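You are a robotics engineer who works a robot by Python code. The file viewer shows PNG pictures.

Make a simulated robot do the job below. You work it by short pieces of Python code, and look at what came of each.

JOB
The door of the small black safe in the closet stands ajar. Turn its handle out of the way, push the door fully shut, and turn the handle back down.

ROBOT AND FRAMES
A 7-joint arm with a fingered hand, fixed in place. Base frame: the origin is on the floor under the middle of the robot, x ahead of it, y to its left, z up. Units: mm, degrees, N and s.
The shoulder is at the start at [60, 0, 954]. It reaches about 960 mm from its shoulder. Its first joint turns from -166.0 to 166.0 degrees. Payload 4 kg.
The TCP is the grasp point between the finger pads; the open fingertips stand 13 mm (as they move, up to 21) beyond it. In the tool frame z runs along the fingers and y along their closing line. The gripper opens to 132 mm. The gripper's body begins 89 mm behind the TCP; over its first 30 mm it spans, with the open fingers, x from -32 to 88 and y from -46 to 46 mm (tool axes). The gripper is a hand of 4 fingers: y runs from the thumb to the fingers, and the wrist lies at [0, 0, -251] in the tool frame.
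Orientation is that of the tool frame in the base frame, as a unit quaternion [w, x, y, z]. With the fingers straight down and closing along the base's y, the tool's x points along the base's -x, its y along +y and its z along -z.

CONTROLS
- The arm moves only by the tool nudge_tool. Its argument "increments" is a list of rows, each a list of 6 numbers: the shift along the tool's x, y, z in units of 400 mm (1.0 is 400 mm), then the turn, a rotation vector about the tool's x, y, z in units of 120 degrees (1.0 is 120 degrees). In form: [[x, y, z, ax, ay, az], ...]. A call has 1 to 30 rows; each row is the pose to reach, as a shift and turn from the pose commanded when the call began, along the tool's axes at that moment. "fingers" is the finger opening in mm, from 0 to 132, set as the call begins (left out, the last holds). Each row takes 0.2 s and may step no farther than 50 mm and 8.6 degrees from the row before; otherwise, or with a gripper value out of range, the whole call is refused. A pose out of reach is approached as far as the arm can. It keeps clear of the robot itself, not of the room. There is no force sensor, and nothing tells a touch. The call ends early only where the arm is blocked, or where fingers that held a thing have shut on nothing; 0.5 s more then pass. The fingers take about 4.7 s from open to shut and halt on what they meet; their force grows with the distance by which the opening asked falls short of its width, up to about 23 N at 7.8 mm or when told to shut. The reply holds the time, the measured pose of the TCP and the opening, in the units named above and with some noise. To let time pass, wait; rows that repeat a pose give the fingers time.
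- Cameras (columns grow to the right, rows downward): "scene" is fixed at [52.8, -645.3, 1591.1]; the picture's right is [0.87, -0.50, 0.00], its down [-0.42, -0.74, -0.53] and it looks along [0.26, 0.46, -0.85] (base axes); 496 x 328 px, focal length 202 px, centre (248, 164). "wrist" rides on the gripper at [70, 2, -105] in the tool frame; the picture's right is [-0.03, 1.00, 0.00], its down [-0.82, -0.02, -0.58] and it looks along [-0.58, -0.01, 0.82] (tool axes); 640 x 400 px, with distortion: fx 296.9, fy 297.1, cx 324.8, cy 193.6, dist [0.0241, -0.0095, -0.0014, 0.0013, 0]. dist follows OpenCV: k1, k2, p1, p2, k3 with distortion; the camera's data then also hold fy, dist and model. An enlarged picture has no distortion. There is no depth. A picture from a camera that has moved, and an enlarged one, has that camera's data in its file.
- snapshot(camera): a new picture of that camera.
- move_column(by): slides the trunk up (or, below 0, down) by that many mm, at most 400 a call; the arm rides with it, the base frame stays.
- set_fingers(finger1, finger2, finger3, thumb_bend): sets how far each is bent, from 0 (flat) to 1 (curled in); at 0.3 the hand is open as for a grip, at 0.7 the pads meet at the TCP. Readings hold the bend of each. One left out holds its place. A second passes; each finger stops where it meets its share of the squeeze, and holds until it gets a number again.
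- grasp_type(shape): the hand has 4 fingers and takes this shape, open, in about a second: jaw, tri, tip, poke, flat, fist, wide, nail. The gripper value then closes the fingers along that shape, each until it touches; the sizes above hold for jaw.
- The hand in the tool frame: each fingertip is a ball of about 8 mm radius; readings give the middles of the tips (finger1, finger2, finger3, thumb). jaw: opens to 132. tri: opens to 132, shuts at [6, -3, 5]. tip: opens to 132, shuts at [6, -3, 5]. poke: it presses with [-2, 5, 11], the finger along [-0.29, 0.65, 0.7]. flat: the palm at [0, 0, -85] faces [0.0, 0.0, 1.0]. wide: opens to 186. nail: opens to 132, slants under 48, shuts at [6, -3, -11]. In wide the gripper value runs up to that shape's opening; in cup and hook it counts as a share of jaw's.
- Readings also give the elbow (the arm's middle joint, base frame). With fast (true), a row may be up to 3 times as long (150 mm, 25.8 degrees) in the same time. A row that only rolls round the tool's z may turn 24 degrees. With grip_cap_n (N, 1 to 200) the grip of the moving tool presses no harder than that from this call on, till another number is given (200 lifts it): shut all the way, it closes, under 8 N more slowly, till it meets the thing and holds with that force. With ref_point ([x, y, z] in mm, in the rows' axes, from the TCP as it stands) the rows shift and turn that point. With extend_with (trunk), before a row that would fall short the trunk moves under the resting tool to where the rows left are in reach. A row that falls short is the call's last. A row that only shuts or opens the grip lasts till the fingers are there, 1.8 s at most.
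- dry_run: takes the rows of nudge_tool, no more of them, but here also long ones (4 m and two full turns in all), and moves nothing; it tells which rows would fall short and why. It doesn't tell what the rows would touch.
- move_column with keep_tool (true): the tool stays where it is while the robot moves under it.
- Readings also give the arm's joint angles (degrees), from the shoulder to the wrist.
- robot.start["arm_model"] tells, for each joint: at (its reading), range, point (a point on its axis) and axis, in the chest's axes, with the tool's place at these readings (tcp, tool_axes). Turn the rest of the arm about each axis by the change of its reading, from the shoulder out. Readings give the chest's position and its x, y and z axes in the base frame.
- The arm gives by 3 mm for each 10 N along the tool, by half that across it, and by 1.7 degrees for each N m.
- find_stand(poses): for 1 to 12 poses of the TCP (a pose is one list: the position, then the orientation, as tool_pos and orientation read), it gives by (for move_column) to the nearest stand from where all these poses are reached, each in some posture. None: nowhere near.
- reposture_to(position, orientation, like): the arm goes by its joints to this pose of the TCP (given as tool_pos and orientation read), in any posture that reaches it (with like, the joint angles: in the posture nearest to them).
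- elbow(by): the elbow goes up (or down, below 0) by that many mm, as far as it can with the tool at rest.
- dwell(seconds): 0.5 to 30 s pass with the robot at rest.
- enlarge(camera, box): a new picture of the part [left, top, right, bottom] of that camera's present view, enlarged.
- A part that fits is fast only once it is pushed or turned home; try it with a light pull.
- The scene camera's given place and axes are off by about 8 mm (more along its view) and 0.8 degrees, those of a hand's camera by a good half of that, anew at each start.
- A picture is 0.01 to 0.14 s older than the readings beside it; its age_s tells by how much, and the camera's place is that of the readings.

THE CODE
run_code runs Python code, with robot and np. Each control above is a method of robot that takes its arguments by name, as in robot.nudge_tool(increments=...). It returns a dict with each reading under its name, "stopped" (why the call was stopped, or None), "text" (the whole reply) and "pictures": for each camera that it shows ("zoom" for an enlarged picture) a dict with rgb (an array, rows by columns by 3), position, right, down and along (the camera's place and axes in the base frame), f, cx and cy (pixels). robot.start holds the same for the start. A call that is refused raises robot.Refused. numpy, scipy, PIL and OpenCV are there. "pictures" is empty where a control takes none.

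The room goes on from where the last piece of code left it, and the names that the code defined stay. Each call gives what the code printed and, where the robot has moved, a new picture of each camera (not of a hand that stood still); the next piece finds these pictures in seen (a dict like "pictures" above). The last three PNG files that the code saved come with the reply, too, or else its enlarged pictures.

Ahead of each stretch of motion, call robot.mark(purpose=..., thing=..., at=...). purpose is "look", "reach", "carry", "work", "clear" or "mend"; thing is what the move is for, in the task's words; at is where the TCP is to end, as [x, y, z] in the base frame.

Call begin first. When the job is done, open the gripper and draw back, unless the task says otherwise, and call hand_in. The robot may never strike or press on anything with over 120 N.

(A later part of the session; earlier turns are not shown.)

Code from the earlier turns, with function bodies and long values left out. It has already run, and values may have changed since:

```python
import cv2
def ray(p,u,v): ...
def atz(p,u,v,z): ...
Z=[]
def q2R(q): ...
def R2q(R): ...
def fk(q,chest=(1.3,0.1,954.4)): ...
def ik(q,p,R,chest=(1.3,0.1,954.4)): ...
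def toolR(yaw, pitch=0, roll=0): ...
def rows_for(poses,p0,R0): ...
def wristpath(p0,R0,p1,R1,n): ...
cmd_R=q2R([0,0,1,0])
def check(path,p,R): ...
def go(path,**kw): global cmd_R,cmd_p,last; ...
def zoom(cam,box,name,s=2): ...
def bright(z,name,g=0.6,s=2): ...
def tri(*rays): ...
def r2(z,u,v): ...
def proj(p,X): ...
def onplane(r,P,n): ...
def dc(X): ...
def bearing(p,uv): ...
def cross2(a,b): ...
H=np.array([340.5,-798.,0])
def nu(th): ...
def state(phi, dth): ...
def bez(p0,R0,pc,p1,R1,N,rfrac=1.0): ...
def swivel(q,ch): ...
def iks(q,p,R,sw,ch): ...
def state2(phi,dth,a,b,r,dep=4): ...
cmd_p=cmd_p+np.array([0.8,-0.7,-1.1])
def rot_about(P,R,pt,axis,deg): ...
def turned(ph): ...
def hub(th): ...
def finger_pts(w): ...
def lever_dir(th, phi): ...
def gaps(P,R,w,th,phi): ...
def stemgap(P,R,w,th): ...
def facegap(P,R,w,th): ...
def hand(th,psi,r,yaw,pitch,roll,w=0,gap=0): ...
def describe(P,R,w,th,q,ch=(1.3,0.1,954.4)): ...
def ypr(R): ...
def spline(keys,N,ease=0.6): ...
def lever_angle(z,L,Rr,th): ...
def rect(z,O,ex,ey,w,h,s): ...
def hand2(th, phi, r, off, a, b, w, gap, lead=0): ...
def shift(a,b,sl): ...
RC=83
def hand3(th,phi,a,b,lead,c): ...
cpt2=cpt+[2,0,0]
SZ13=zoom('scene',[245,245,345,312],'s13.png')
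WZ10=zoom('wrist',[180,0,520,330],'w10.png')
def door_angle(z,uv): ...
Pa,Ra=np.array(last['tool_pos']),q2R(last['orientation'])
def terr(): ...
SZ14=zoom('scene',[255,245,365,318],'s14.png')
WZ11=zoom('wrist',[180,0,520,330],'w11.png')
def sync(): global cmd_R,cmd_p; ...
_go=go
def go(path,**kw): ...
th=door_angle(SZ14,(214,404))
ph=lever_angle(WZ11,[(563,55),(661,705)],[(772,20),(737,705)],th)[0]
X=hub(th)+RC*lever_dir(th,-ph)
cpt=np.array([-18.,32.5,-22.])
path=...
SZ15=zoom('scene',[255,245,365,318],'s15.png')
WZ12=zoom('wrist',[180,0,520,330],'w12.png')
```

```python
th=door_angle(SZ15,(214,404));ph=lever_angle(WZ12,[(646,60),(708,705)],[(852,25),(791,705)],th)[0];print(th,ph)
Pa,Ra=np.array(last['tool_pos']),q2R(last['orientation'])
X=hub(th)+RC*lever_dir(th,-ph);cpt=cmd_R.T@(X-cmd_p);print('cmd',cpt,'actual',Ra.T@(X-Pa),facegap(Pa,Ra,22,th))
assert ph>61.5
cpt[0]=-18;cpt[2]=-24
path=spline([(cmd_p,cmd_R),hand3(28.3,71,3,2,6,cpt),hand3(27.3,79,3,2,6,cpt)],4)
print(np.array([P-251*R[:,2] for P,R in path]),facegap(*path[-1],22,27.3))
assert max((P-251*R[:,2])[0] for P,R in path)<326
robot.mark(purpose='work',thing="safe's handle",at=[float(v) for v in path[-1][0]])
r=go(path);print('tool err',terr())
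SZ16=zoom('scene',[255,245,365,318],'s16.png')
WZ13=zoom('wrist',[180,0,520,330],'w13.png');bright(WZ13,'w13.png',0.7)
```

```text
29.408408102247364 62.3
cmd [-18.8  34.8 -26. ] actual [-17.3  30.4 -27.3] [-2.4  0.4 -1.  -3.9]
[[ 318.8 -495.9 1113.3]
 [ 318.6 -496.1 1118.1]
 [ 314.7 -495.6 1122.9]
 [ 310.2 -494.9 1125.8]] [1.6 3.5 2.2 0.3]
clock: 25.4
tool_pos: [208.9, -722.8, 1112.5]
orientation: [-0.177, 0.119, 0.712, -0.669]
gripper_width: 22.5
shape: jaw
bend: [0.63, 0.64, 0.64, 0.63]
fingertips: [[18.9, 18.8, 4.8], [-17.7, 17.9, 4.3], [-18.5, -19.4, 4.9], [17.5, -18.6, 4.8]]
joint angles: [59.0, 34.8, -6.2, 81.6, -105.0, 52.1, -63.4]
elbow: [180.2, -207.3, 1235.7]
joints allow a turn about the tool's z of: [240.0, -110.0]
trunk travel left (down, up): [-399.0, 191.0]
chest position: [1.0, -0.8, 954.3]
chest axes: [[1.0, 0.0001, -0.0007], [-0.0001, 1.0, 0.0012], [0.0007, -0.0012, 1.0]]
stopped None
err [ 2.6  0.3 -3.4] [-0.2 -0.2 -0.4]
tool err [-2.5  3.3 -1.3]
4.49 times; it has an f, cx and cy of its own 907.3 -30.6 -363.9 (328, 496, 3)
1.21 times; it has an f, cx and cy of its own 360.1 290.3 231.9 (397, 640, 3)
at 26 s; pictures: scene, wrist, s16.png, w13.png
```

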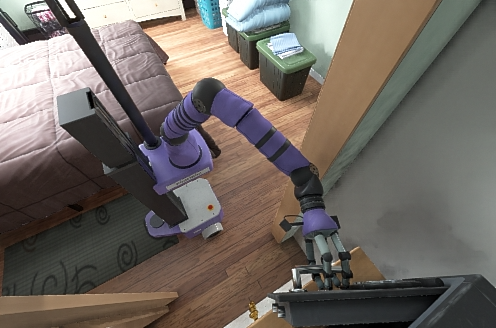

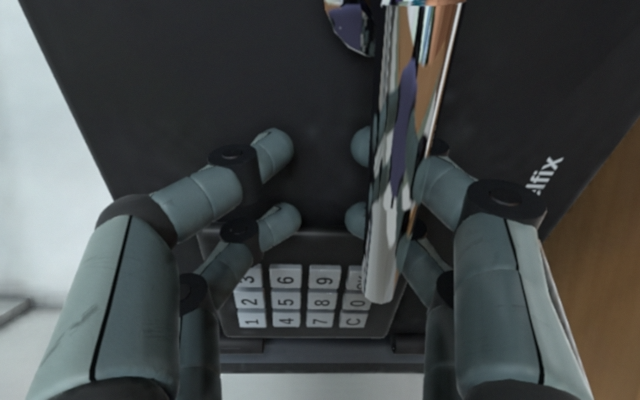

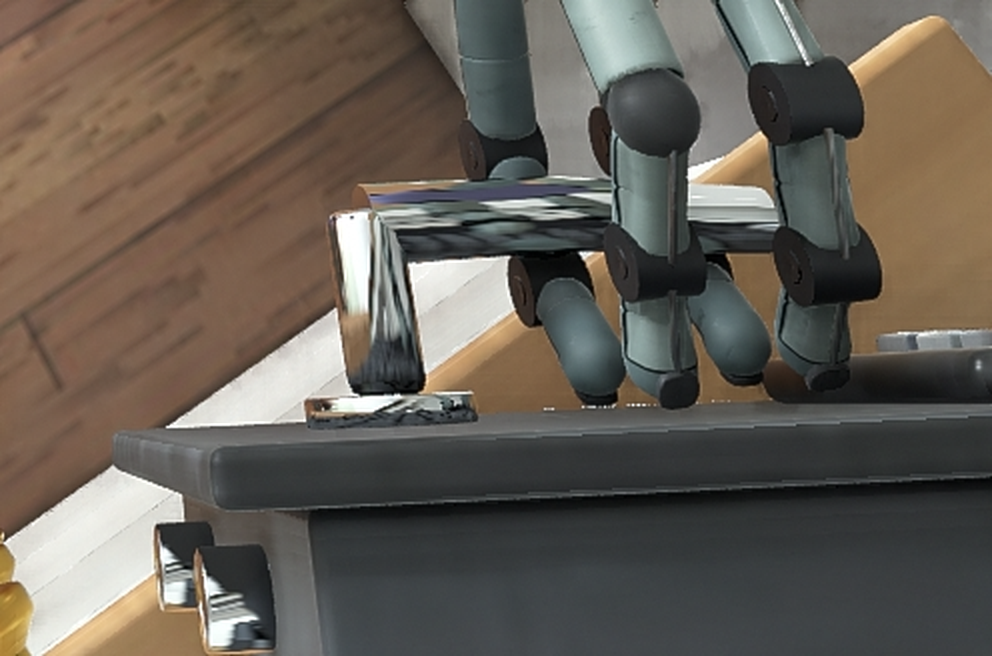

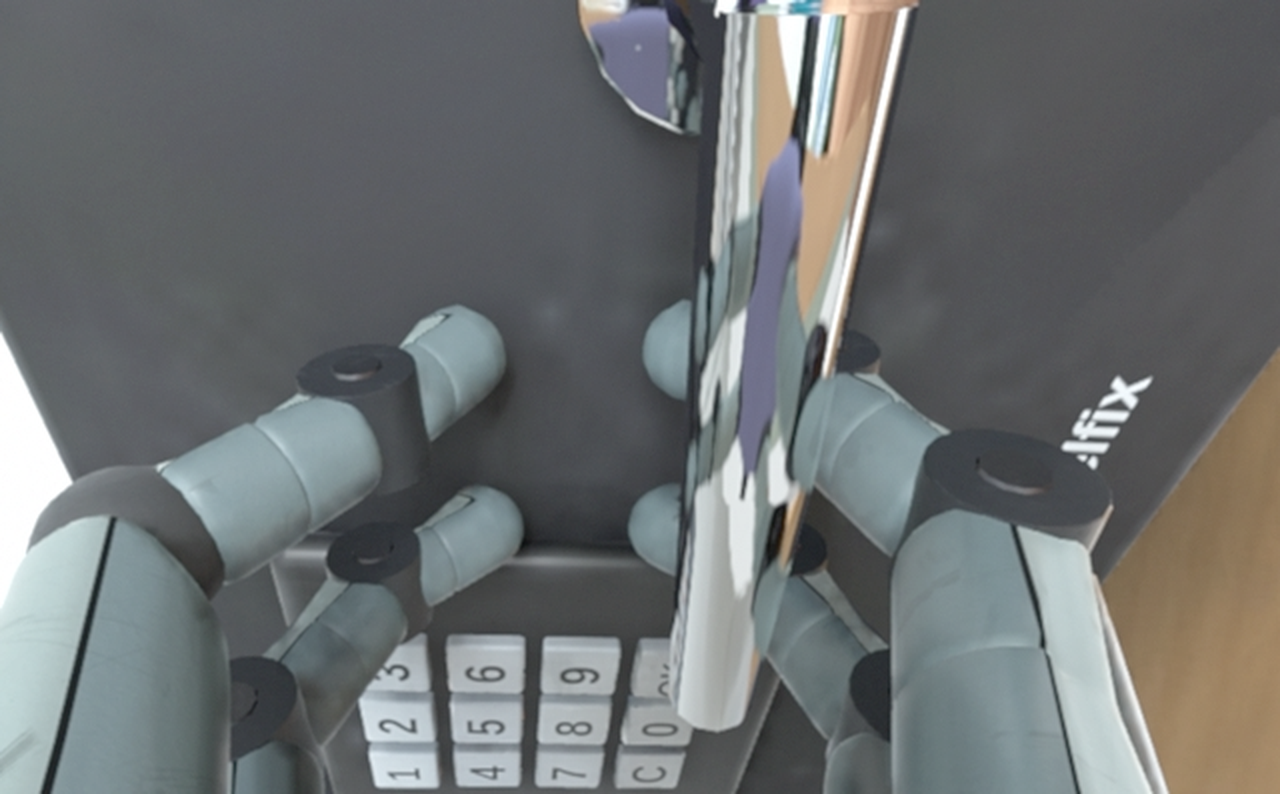

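```python
th=door_angle(SZ16,(219,446));ph=lever_angle(WZ13,[(703,20),(671,705)],[(917,10),(743,705)],th)[0];print(th,ph)
a=atz(SZ16,219/2,446/2,1219);b=atz(SZ16,990/2,413/2,1219);print(np.degrees(np.arctan2(-(b-a)[1],(b-a)[0])))
Pa,Ra=np.array(last['tool_pos']),q2R(last['orientation'])
X=hub(th)+RC*lever_dir(th,-ph);print('cmd',cmd_R.T@(X-cmd_p),'actual',Ra.T@(X-Pa),facegap(Pa,Ra,22,th))
def hand4(th,phi,a,b,lead,cx,cy,gap):
    P,R=hand3(th,phi,a,b,lead,[cx,cy,-26]);return P+nu(th)[0]*(gap-facegap(P,R,22,th).min()),R
PH=float(ph)
keys=[(cmd_p,cmd_R),hand4(22,PH,3,3.5,2,-16,18,-3),hand4(13,PH,2,6,1,-16,6,-3),hand4(4.5,PH,1.5,7,0,-16,-3,-3)]
push=spline(keys,10)
rest=[hand4(0,PH,1.5,7,-2,-16,-10,-3)]+[hand4(0,p,2,b,-6,-18,-32,-3) for p,b in ((75,7),(60,6),(45,5),(30,4),(15,3),(0,3))]
q=last['joint angles']
for P,R in push+rest:
    q=ik(q,P,R);print(P,P-251*R[:,2],q,round(swivel(q,(1.3,0.1,954.4))))
print(check(push,cmd_p,cmd_R))
print(robot.dry_run(increments=rows_for(push+rest,cmd_p,cmd_R))['text'])
```

```text
28.140797941445392 84.7
27.847879354617948
cmd [-19.   26.6 -26.3] actual [-16.8  23.3 -24.9] [ 0.6  3.1  1.8 -0.8]
[ 204.9 -726.5 1113.8] [ 304.5 -496.3 1124.9] [  59.8   34.6   -6.3   81.9 -106.    50.6  -61.9] 4
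[ 202.9 -731.5 1110.6] [ 295.7 -498.6 1123.7] [  60.7   34.4   -6.3   82.5 -107.7   48.4  -59.9] 4
[ 200.5 -737.8 1106.7] [ 284.5 -501.8 1122.3] [  61.9   34.2   -6.3   83.1 -110.    45.5  -57.8] 4
[ 197.6 -744.8 1102.3] [ 271.4 -505.6 1121.3] [  63.3   34.    -6.3   83.6 -112.7   42.   -55.9] 4
[ 194.5 -752.2 1097.8] [ 257.2 -510.3 1121. ] [  64.9   33.9   -6.2   83.9 -115.7   38.2  -54.3] 4
[ 191.8 -759.8 1093.7] [ 243.  -515.5 1120.2] [  66.5   33.9   -6.1   84.  -119.6   34.6  -52.1] 4
[ 189.8 -767.2 1090.2] [ 229.7 -521.  1118.4] [  68.4   34.1   -5.6   83.9 -124.4   31.6  -48.9] 3
[ 188.3 -773.9 1087.4] [ 218.  -526.5 1117. ] [  70.3   34.4   -4.8   83.5 -129.4   29.1  -45.8] 3
[ 187.2 -779.4 1085.3] [ 208.6 -531.2 1115.9] [  72.    34.8   -3.7   83.1 -133.7   27.3  -43.2] 2
[ 186.6 -783.1 1084.1] [ 202.5 -534.5 1115.1] [  73.4   35.    -2.8   82.7 -136.7   26.3  -41.4] 2
[ 184.9 -795.2 1077.7] [ 182.3 -546.1 1108.9] [  78.2   36.4    1.2   81.4 -148.7   23.8  -35.4] -1
[ 170.8 -795.  1048.5] [ 173.6 -546.1 1080.1] [  76.7   38.    -2.6   83.9 -153.3   26.6  -42. ] 2
[ 156.8 -795.4 1037. ] [ 165.2 -545.9 1063.4] [  74.1   39.1   -7.8   85.4 -156.7   29.1  -50.4] 5
[ 140.5 -795.7 1029.6] [ 152.  -545.8 1050.1] [  72.3   40.2  -12.6   86.7 -160.8   31.4  -58.5] 8
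[ 122.8 -796.  1026.5] [ 135.2 -545.8 1041.6] [  70.8   41.1  -17.3   87.7 -165.5   33.2  -66.4] 11
[ 105.  -796.3 1028. ] [ 116.6 -545.8 1038.7] [  69.7   41.8  -22.1   88.4 -170.5   34.5  -74.1] 15
[  87.7 -796.3 1034. ] [ 101.7 -545.8 1041.3] [  67.6   42.5  -27.7   88.6 -173.5   34.8  -82.9] 18
(np.float64(9.21858830571171), np.float64(2.879864765358022))
every row is in reach
fingertips at the last pose, as now bent (base frame): [[71.0, -801.0, 1058.0], [70.0, -800.0, 1022.0], [107.0, -802.0, 1019.0], [110.0, -803.0, 1055.0]]
at 26 s; pictures: scene, wrist
```

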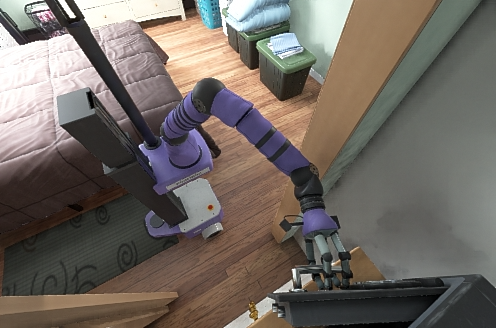

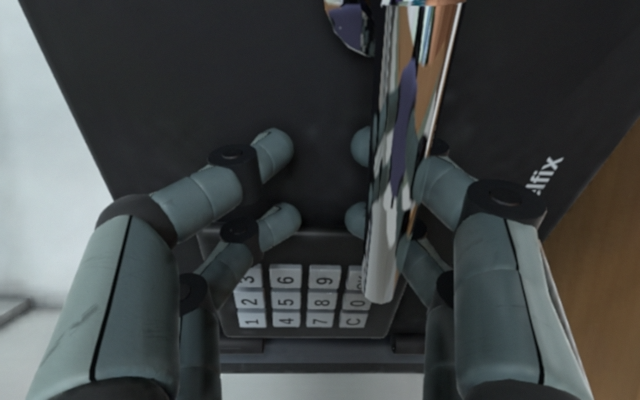

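```python
robot.mark(purpose='work',thing="safe's door",at=[float(v) for v in rest[0][0]])
r=go(push);print('tool err',terr())
SZ17=zoom('scene',[310,250,496,328],'s17.png');bright(SZ17,'s17.png',0.6,3)
W14=robot.snapshot(camera='wrist')['pictures']['wrist'];bright(W14,'w14.png',0.55)
```

```text
clock: 28.3
tool_pos: [188.1, -782.5, 1089.3]
orientation: [-0.049, -0.008, 0.748, -0.662]
gripper_width: 23.4
shape: jaw
bend: [0.63, 0.64, 0.64, 0.63]
fingertips: [[18.9, 18.8, 4.8], [-17.6, 18.7, 5.0], [-18.5, -19.4, 4.9], [17.5, -18.6, 4.8]]
joint angles: [72.9, 34.8, -3.1, 82.5, -135.9, 26.2, -41.8]
elbow: [128.0, -232.7, 1235.1]
joints allow a turn about the tool's z of: [290.0, -180.0]
trunk travel left (down, up): [-399.0, 191.0]
chest position: [-0.4, -0.7, 953.5]
chest axes: [[1.0, 0.0001, -0.0002], [-0.0001, 1.0, 0.0001], [0.0002, -0.0001, 1.0]]
stopped None
err [1.5 0.6 5.2] [0.3 0.  0.3]
tool err [-1.  -5.2 -1.3]
2.67 times; it has an f, cx and cy of its own 538.5 -165.3 -109.3 (328, 496, 3)
at 28 s; pictures: scene, wrist, s17.png, w14.png
```

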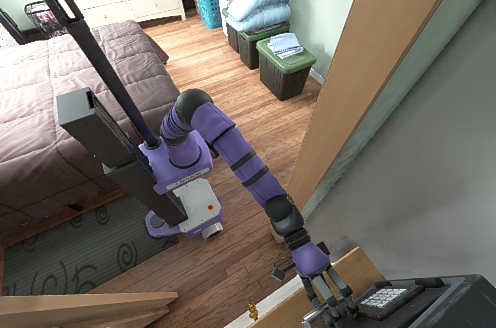

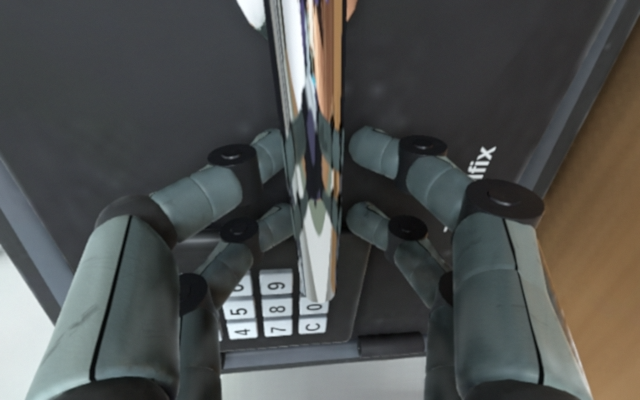

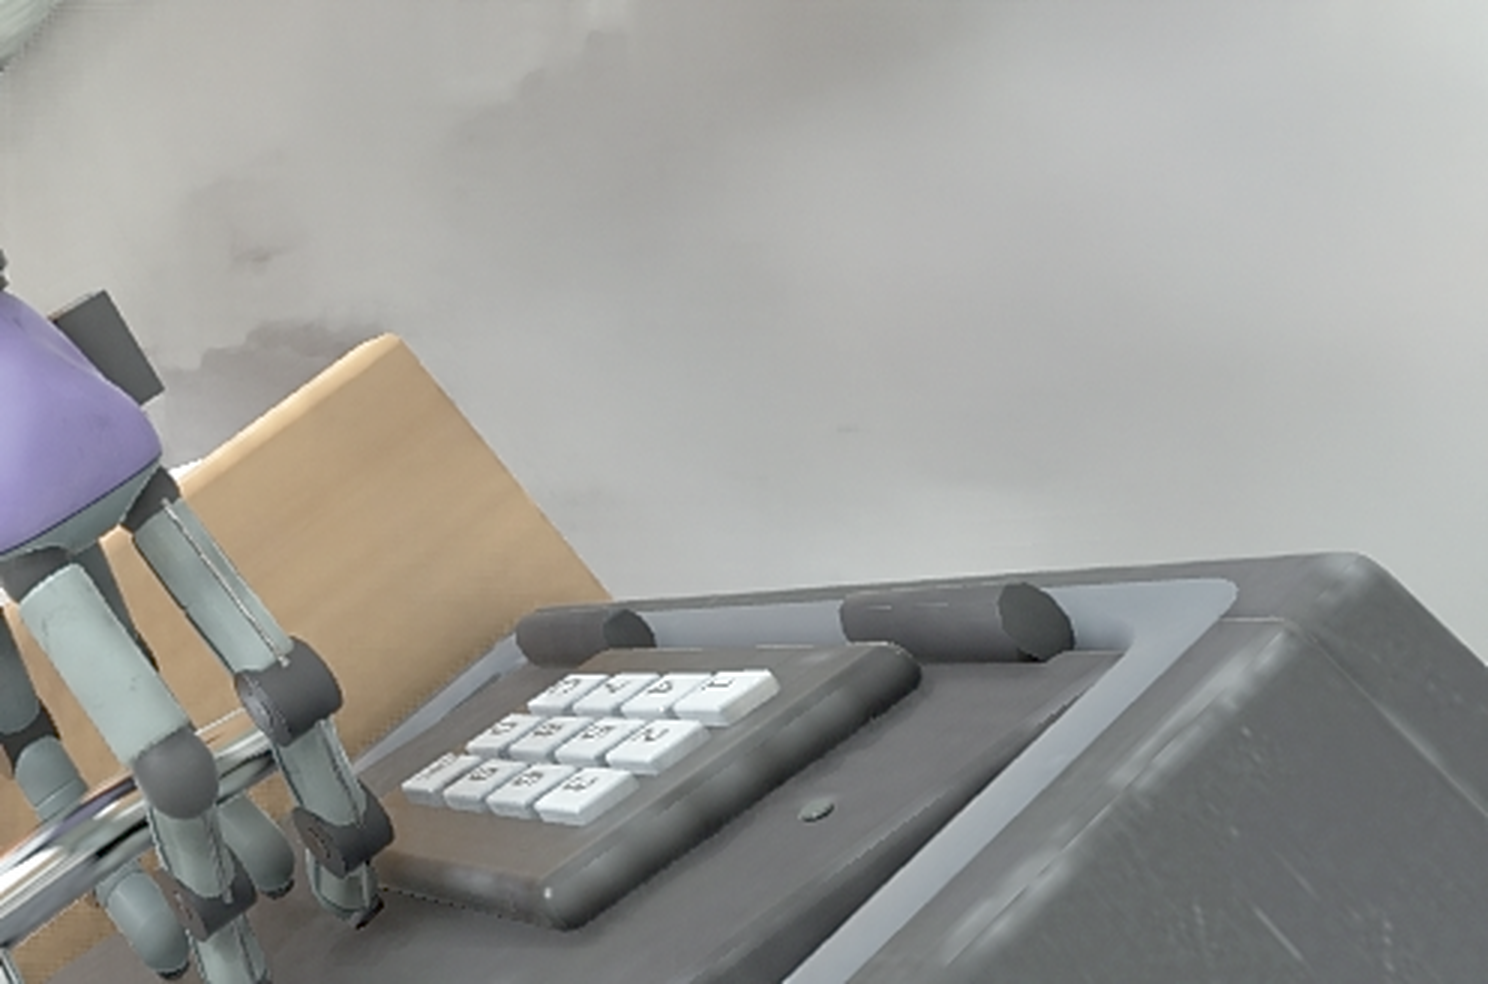

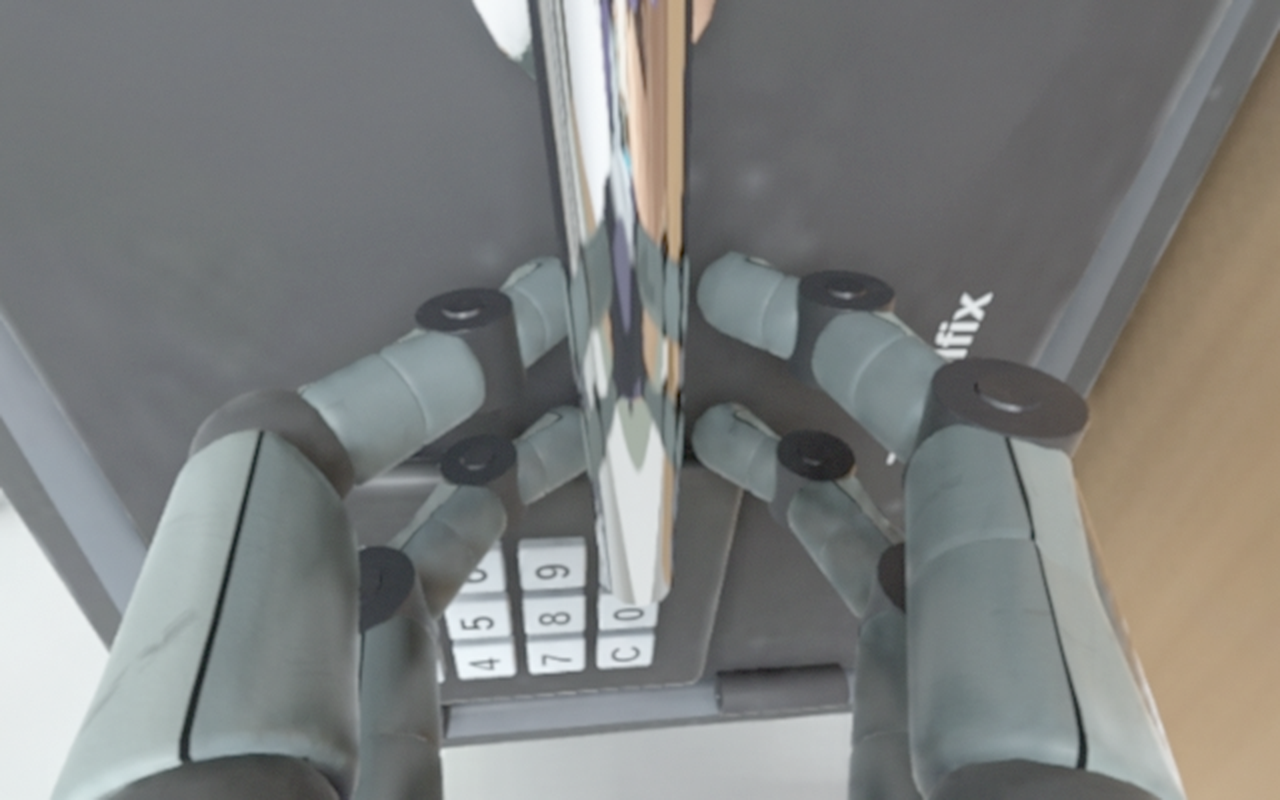

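```python
SZ18=zoom('scene',[385,272,470,328],'s18.png');bright(SZ18,'s18.png',0.55,3)
def ang(z,a,b,s=3,h=1219):
    a=atz(z,a[0]/s,a[1]/s,h);b=atz(z,b[0]/s,b[1]/s,h);return a,b,np.degrees(np.arctan2(-(b-a)[1],(b-a)[0]))
print(ang(SZ17,(690,980),(1090,680)))
print(ang(SZ17,(790,980),(1130,645),h=1220))
k0=atz(Z[1],385/2,205/2,1160);k1=atz(SZ17,587/3,812/3,1160);print(k0,k1,np.linalg.norm((k0-H)[:2]),np.linalg.norm((k1-H)[:2]))
def keyang(k): return 35.1+np.degrees(np.arctan2((k-H)[1],-(k-H)[0])-np.arctan2((k0-H)[1],-(k0-H)[0]))
print(keyang(k1))
Pa,Ra=np.array(last['tool_pos']),q2R(last['orientation'])
for t in (3,4,5):print(t,facegap(Pa,Ra,22,t))
```

```text
5.84 times; it has an f, cx and cy of its own 1178.4 -799.4 -629.0 (328, 496, 3)
(array([ 214.6, -793.2, 1219. ]), array([ 320.7, -801.2, 1219. ]), np.float64(4.3048648976082))
(array([ 229.8, -801.8, 1220. ]), array([ 332.3, -801.2, 1220. ]), np.float64(-0.364062700979799))
[ 263.2 -738.6 1160. ] [ 244.7 -786.1 1160. ] 97.47031034088319 96.50769419330595
4.674313336805511
3 [6.8 6.7 2.2 2.2]
4 [ 3.7  4.3 -0.1 -0.7]
5 [ 0.7  2.  -2.5 -3.7]
at 28 s; pictures: s18.png
```

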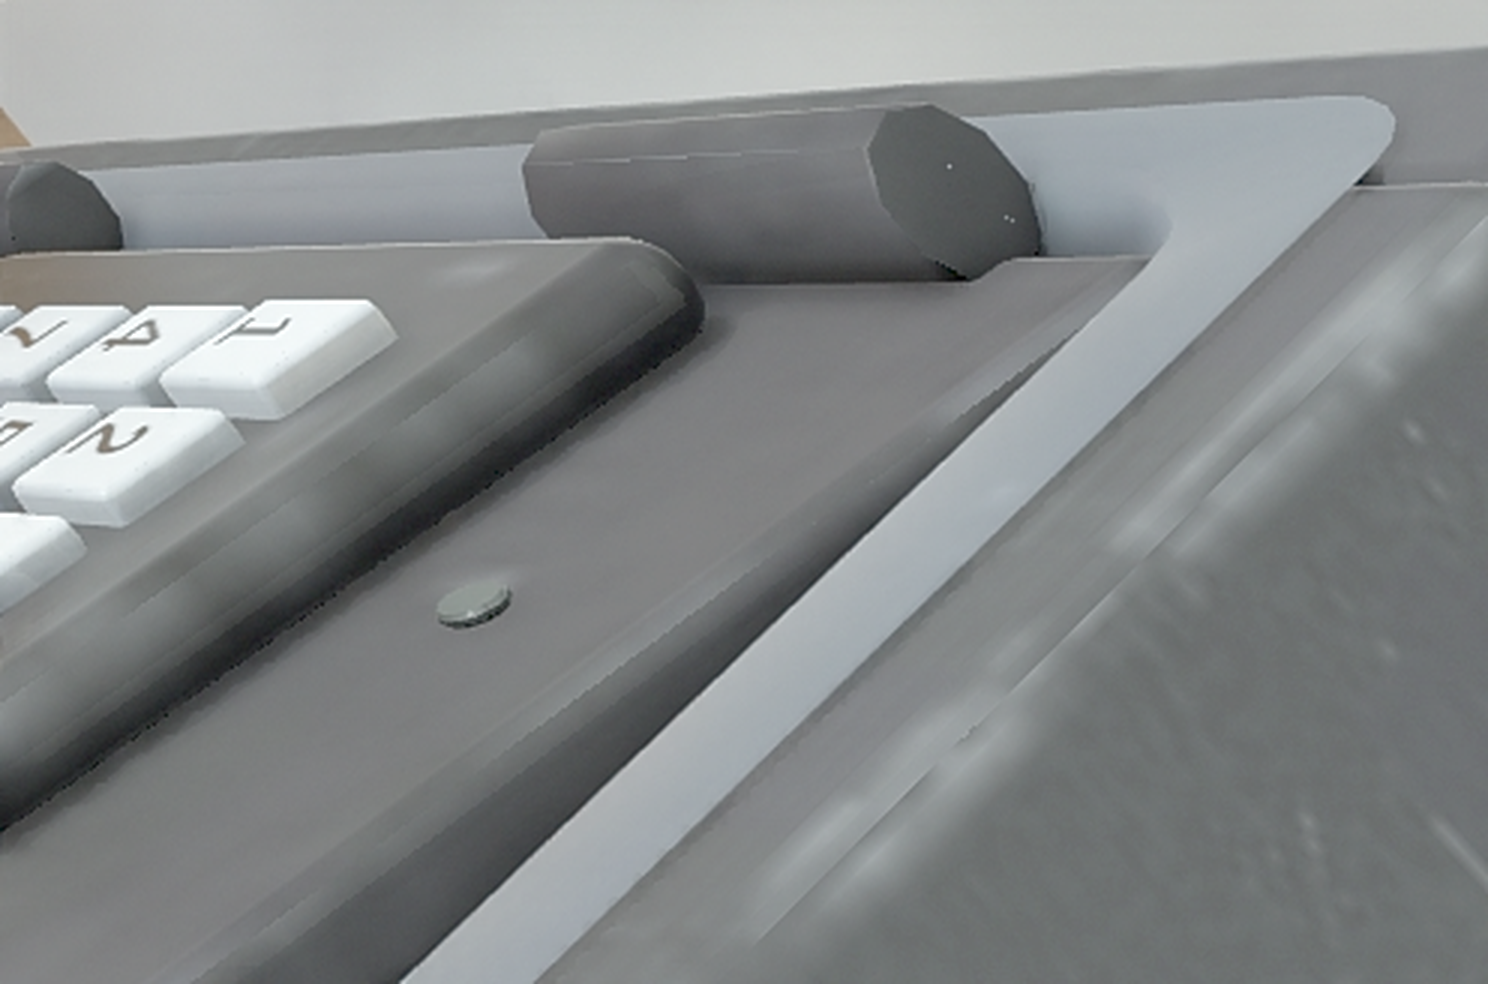

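```python
cmd_p=cmd_p+np.array([1.6,-0.2,4.8])
end=hand4(0,PH,1.5,7,-2,-17,-8,-5.2)
path=spline([(cmd_p,cmd_R),end],4)
robot.mark(purpose='work',thing="safe's door",at=[float(v) for v in end[0]])
r=go(path);print('tool err',terr())
SZ19=zoom('scene',[310,250,496,328],'s19.png');bright(SZ19,'s19.png',0.6,3)
SZ20=zoom('scene',[385,272,470,328],'s20.png');bright(SZ20,'s20.png',0.55,3)
W15=r['pictures']['wrist'] if 'wrist' in r['pictures'] else robot.snapshot(camera='wrist')['pictures']['wrist'];bright(W15,'w15.png',0.55)
```

```text
clock: 29.3
tool_pos: [184.2, -795.7, 1081.3]
orientation: [-0.036, -0.045, 0.746, -0.664]
gripper_width: 21.8
shape: jaw
bend: [0.63, 0.64, 0.64, 0.64]
fingertips: [[18.9, 18.8, 4.8], [-17.6, 18.7, 5.0], [-18.5, -19.4, 4.9], [17.5, -18.6, 4.8]]
joint angles: [78.2, 36.3, 1.4, 81.1, -147.8, 24.2, -35.8]
elbow: [112.5, -244.3, 1231.4]
joints allow a turn about the tool's z of: [300.0, -160.0]
trunk travel left (down, up): [-399.0, 191.0]
chest position: [-0.5, -0.2, 953.6]
chest axes: [[1.0, 0.0001, -0.0001], [-0.0001, 1.0, -0.0004], [0.0001, 0.0004, 1.0]]
stopped None
err [0.  1.7 1.5] [0.4 0.3 0.6]
tool err [ 0.1 -1.2 -1.9]
2.67 times; it has an f, cx and cy of its own 538.5 -165.3 -109.3 (328, 496, 3)
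5.84 times; it has an f, cx and cy of its own 1178.4 -799.4 -629.0 (328, 496, 3)
at 29 s; pictures: scene, wrist, s19.png, s20.png, w15.png
```

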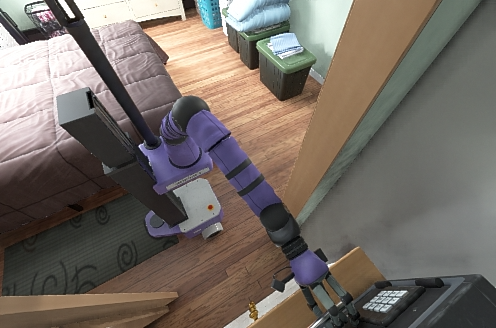

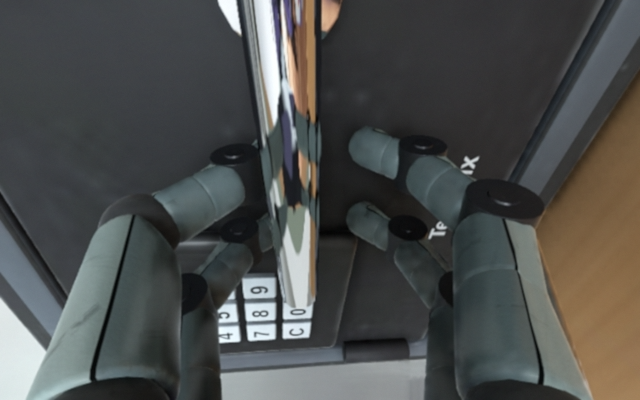

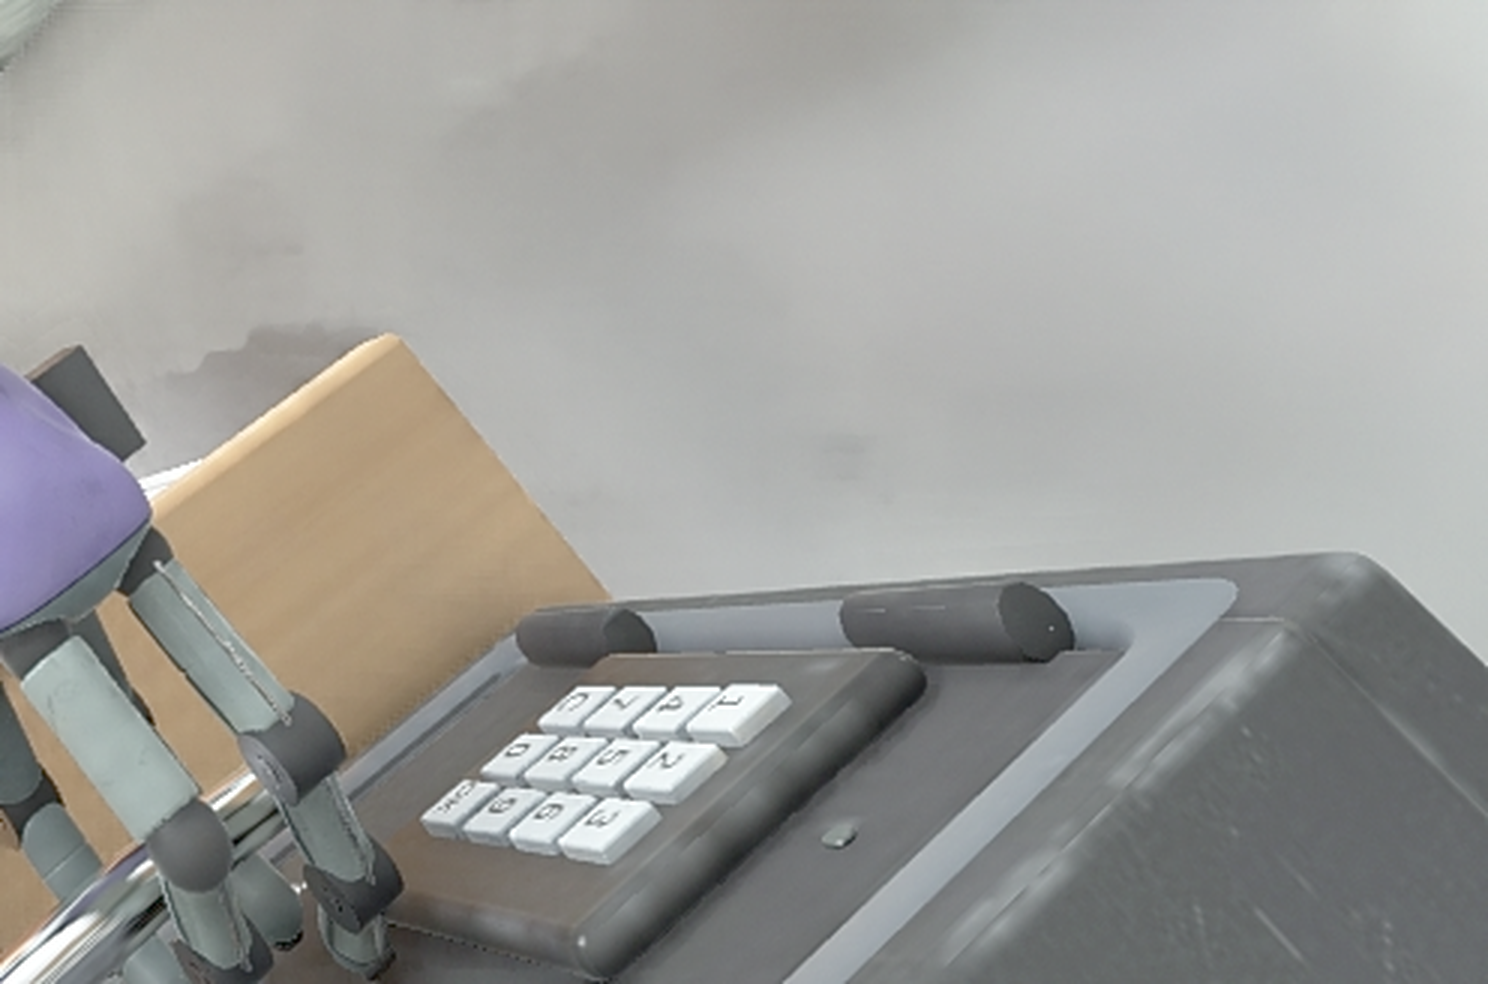

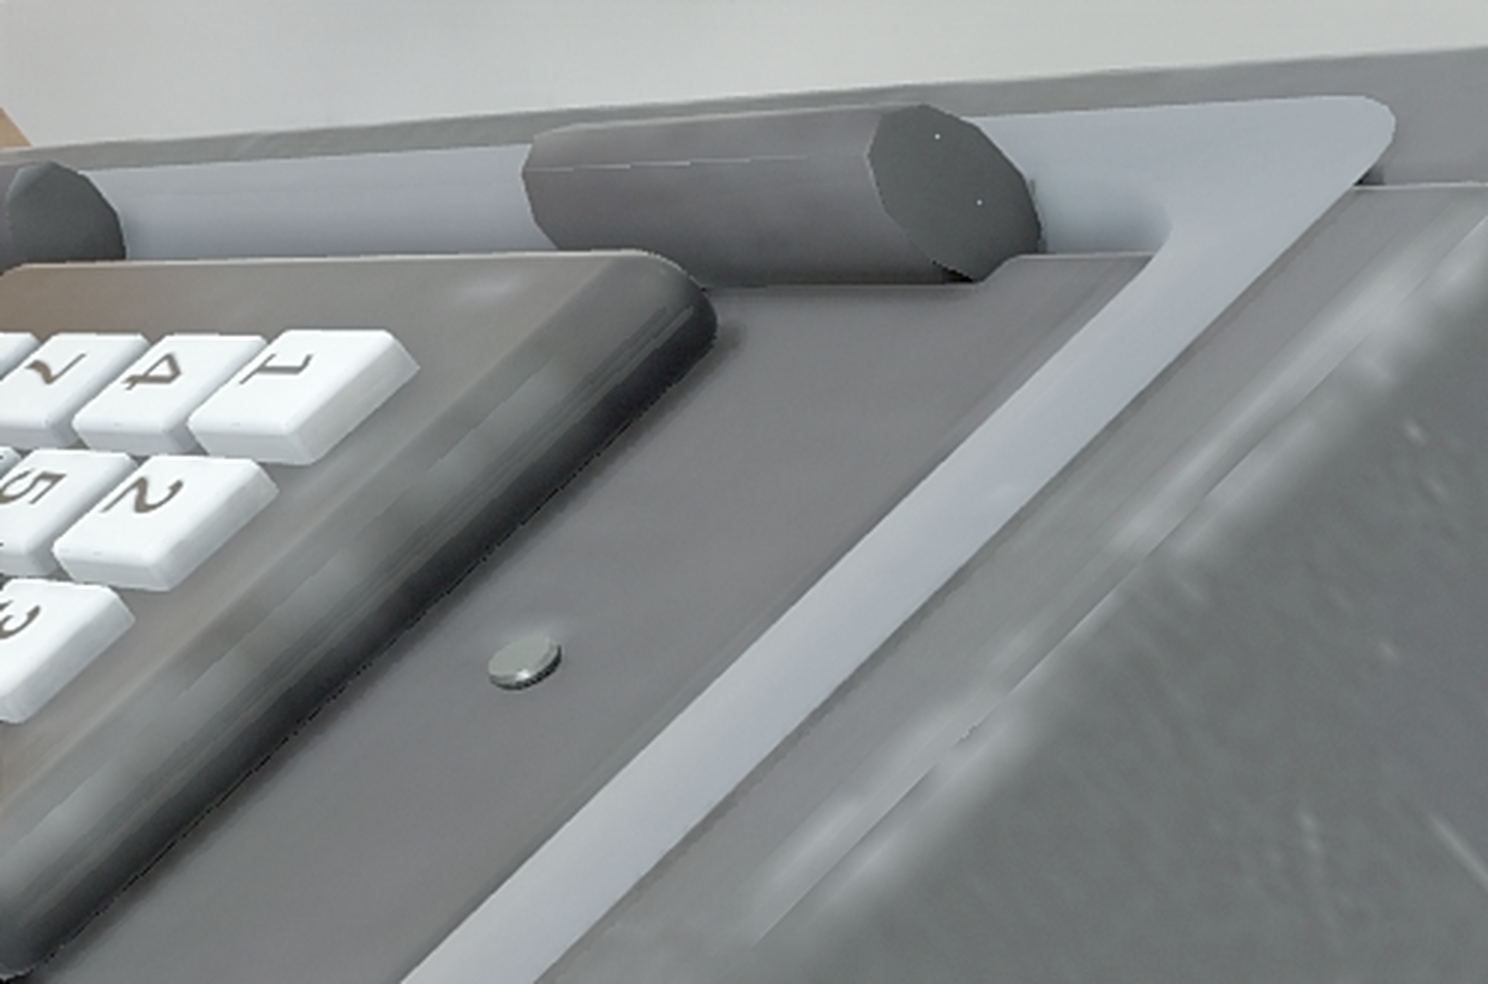

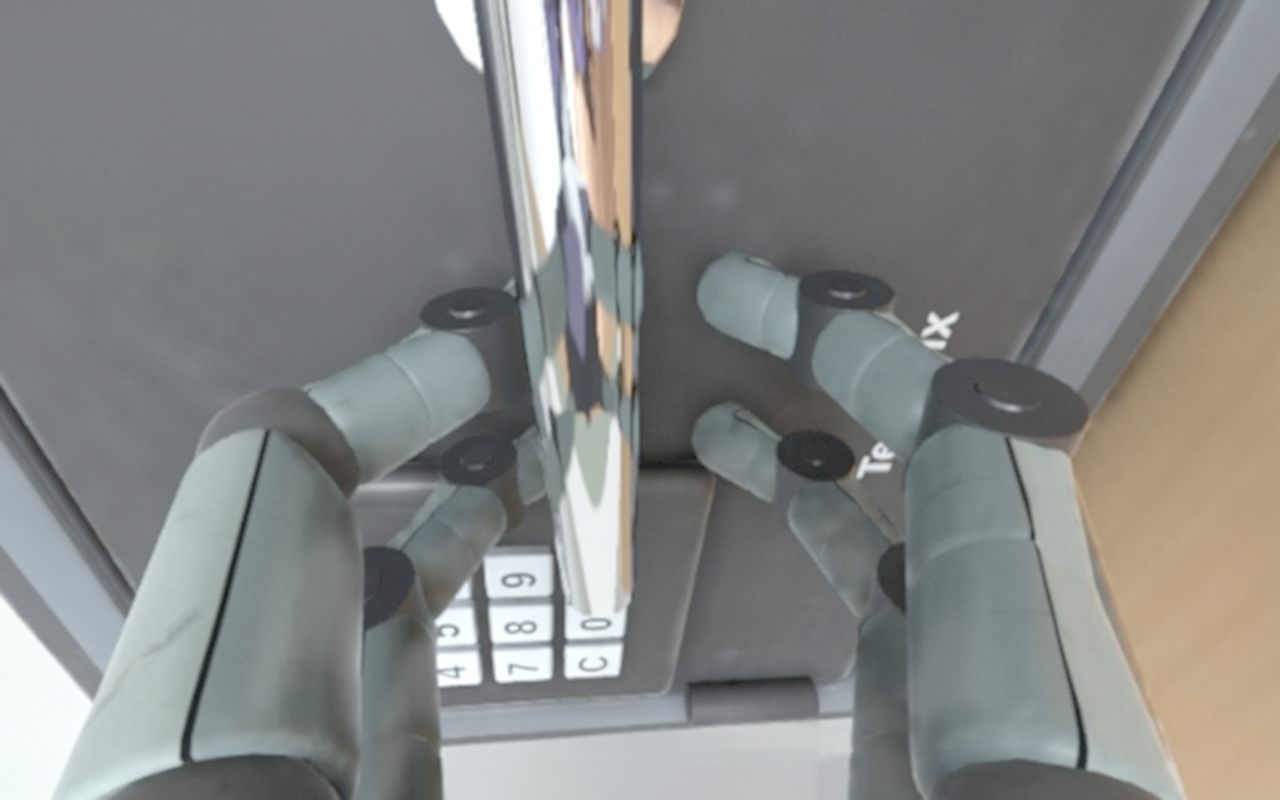

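```python
print('key',keyang(atz(SZ19,612/3,849/3,1160)))
l0=atz(SZ18,474/3,603/3,1190)-H;l1=atz(SZ20,524/3,660/3,1190)-H
print('led turn',np.degrees(np.arctan2(l0[1],-l0[0])-np.arctan2(l1[1],-l1[0])))
print('keys',ang(SZ20,(12,722),(420,366),h=1160)[2],'door',ang(SZ20,(372,980),(1110,285))[2],'frame',ang(SZ20,(403,980),(1140,272))[2])
Pa,Ra=np.array(last['tool_pos']),q2R(last['orientation']);print(facegap(Pa,Ra,22,0))
WZ15=zoom('wrist',[180,0,520,330],'w15.png');bright(WZ15,'w15.png',0.7)
keys=[(cmd_p,cmd_R),hand4(0,82,1.5,7,-5,-18,-28,-4),hand4(0,68,2,7,-7,-18,-32,-3.7),hand4(0,54,3,7,-7,-18,-32,-3.7),hand4(0,42,4,7,-7,-18,-32,-3.7),hand4(0,25,5.5,7,-7,-18,-32,-2.5),hand4(0,8,7,7,-7,-18,-32,-2),hand4(0,0,7,7,-7,-18,-32,-2)]
q=last['joint angles']
for P,R in spline(keys,16):
    q=ik(q,P,R);print(P,q,round(swivel(q,(1.3,0.1,954.4))),facegap(P,R,22,0),(finger_pts(22)@R.T+P)[:,-1,[0,2]].min(0))
print('door edge x',hub(0)[0]-56.5)
```

```text
key 0.36928884223624436
led turn 4.293359302087403
keys 0.5450896600195976 door 0.4063705306090817 frame 0.09660763185956911
[ 1.1  1.8 -2.6 -3.3]
1.21 times; it has an f, cx and cy of its own 360.1 290.3 231.9 (397, 640, 3)
[ 182.1 -796.9 1071.9] [  78.5   37.     1.3   81.5 -149.4   24.4  -36.3] -1 [-0.1  0.8 -3.8 -4.7] [ 161.4 1050. ]
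[ 179.1 -796.4 1062.4] [  78.4   37.4    0.8   82.4 -150.7   25.5  -37.1] -1 [ 0.5  1.4 -3.2 -4.2] [ 157.8 1039.8]
[ 175.2 -796.1 1054.9] [  77.8   37.8   -0.5   83.1 -151.7   26.3  -39.2] 0 [ 0.7  1.7 -2.9 -3.9] [ 152.9 1031.5]
[ 170.5 -795.9 1049. ] [  76.5   38.2   -2.7   83.6 -152.4   26.8  -42.9] 2 [ 0.9  1.9 -2.7 -3.8] [ 146.8 1024.4]
[ 164.9 -795.8 1043.7] [  75.1   38.5   -5.4   84.2 -153.4   27.1  -47.3] 3 [ 0.9  2.1 -2.5 -3.7] [ 139.9 1018.1]
[ 158.1 -795.6 1038.3] [  73.9   38.9   -7.9   84.7 -154.7   27.3  -51.5] 5 [ 0.9  2.5 -2.2 -3.7] [ 132.4 1012. ]
[ 150.5 -795.4 1033.6] [  72.7   39.2  -10.5   85.3 -156.3   27.4  -55.9] 7 [ 0.9  2.8 -1.8 -3.7] [ 124.2 1007. ]
[ 142.1 -795.3 1029.6] [  71.6   39.6  -13.2   85.7 -157.8   27.4  -60.3] 9 [ 0.9  3.2 -1.5 -3.7] [ 115.8 1003.3]
[ 133.2 -794.9 1027.2] [  70.3   39.9  -16.1   86.2 -159.3   27.2  -64.8] 10 [ 1.   3.7 -1.  -3.6] [ 107.3 1001.5]
[ 124.2 -794.1 1025.7] [  69.1   40.1  -18.9   86.6 -160.6   27.   -69.2] 12 [ 1.6  4.7  0.1 -3. ] [  99.1 1001. ]
[ 115.5 -793.4 1025.1] [  67.8   40.5  -21.8   87.  -161.8   26.8  -73.5] 14 [ 2.1  5.6  1.  -2.5] [  91.6 1001.8]
[ 107.4 -792.9 1025.8] [  66.5   40.8  -24.6   87.2 -162.7   26.4  -77.5] 16 [ 2.5  6.3  1.6 -2.2] [  84.8 1004.1]
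[ 100.2 -792.6 1027.2] [  65.2   41.1  -27.3   87.3 -163.4   26.   -81.1] 18 [ 2.6  6.8  2.2 -2. ] [  79.  1007.2]
[  94.1 -792.5 1028.7] [  64.2   41.5  -29.5   87.4 -164.1   25.9  -84.1] 19 [ 2.6  7.   2.4 -2. ] [  74.4 1010.3]
[  89.3 -792.5 1030.7] [  63.3   42.   -31.4   87.5 -164.5   26.2  -86.5] 21 [ 2.6  7.   2.4 -2. ] [  68.9 1011. ]
[  86.  -792.5 1032.4] [  62.7   42.3  -32.8   87.5 -164.8   26.5  -88.2] 22 [ 2.6  7.   2.4 -2. ] [  64.8 1011.8]
door edge x 62.61123719739567
at 29 s; pictures: w15.png
```

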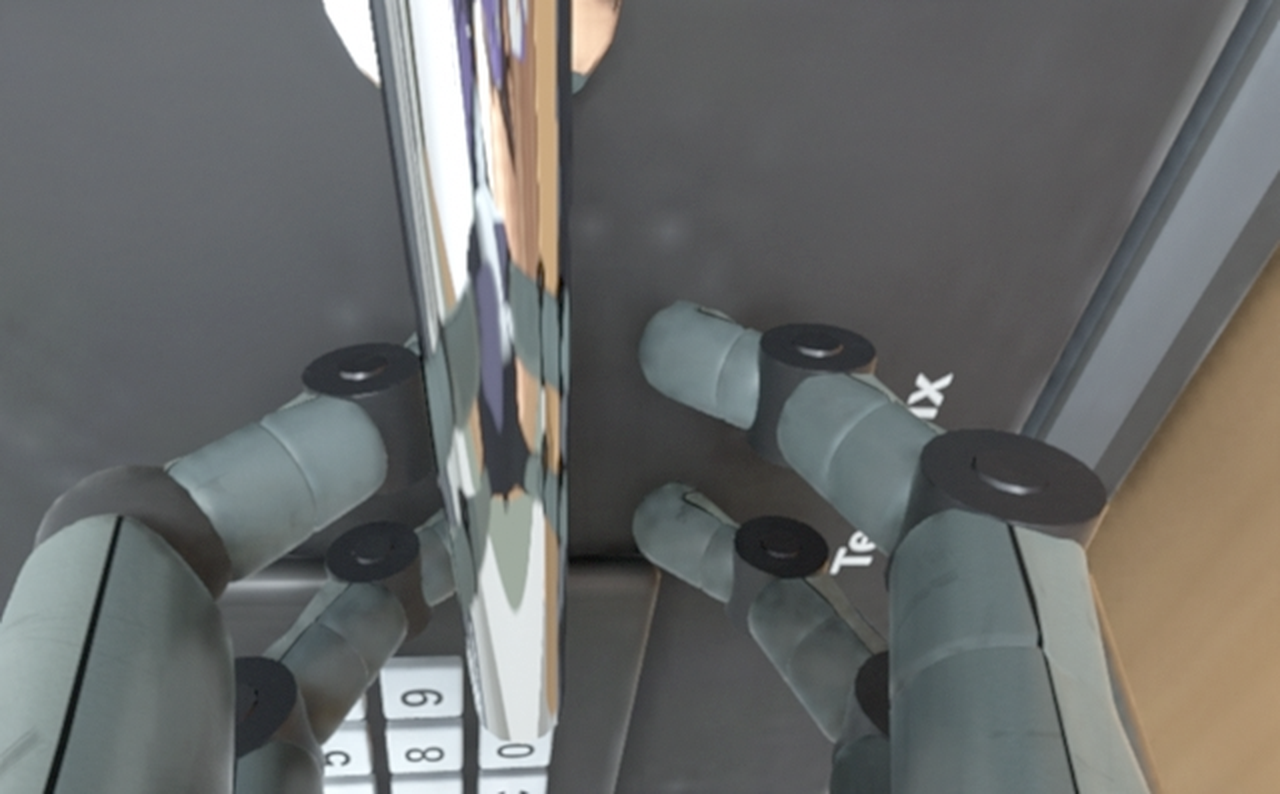

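```python
end=hand4(0,82,1.5,7,-5,-18,-27,-7.5)
path=spline([(cmd_p,cmd_R),hand4(0,83.5,1.5,7,-4,-18,-20,-5),end],4)
robot.mark(purpose='work',thing="safe's door",at=[float(v) for v in end[0]])
r=go(path);print('tool err',terr())
SZ21=zoom('scene',[385,272,470,328],'s21.png');bright(SZ21,'s21.png',0.55,3)
WZ16=zoom('wrist',[180,0,520,330],'w16.png');bright(WZ16,'w16.png',0.7)
def doorshift(z):
    sl=(slice(180,260),slice(0,60))
    a=cv2.cvtColor(SZ20['rgb'],cv2.COLOR_RGB2GRAY).astype(np.float32)[sl];b=cv2.cvtColor(z['rgb'],cv2.COLOR_RGB2GRAY).astype(np.float32)[sl]
    c,M=cv2.findTransformECC(a,b,np.eye(2,3,dtype=np.float32),cv2.MOTION_TRANSLATION)
    l0=atz(SZ20,25,210,1160)-H;l1=atz(SZ20,25+M[0,2],210+M[1,2],1160)-H
    return round(c,3),'door angle change %.2f'%np.degrees(np.arctan2(l1[1],-l1[0])-np.arctan2(l0[1],-l0[0]))
print(doorshift(SZ21))
```

```text
clock: 30.7
tool_pos: [179.7, -795.2, 1067.1]
orientation: [-0.076, -0.079, 0.738, -0.666]
gripper_width: 26.0
shape: jaw
bend: [0.63, 0.64, 0.62, 0.61]
fingertips: [[18.9, 18.8, 4.8], [-17.6, 18.7, 5.0], [-17.5, -21.8, 5.8], [17.6, -22.0, 5.4]]
joint angles: [77.5, 37.5, 0.0, 82.2, -150.3, 26.6, -38.2]
elbow: [115.9, -248.1, 1223.0]
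joints allow a turn about the tool's z of: [300.0, -160.0]
trunk travel left (down, up): [-399.0, 191.0]
chest position: [-0.3, 1.1, 954.1]
chest axes: [[1.0, 0.0001, -0.0002], [-0.0001, 1.0, -0.0016], [0.0002, 0.0016, 1.0]]
stopped None
err [2.  4.5 7.5] [1.2 0.6 0.3]
tool err [-0.4 -7.2 -5.4]
5.84 times; it has an f, cx and cy of its own 1178.4 -799.4 -629.0 (328, 496, 3)
1.21 times; it has an f, cx and cy of its own 360.1 290.3 231.9 (397, 640, 3)
(1.0, 'door angle change -0.00')
at 31 s; pictures: scene, wrist, s21.png, w16.png
```

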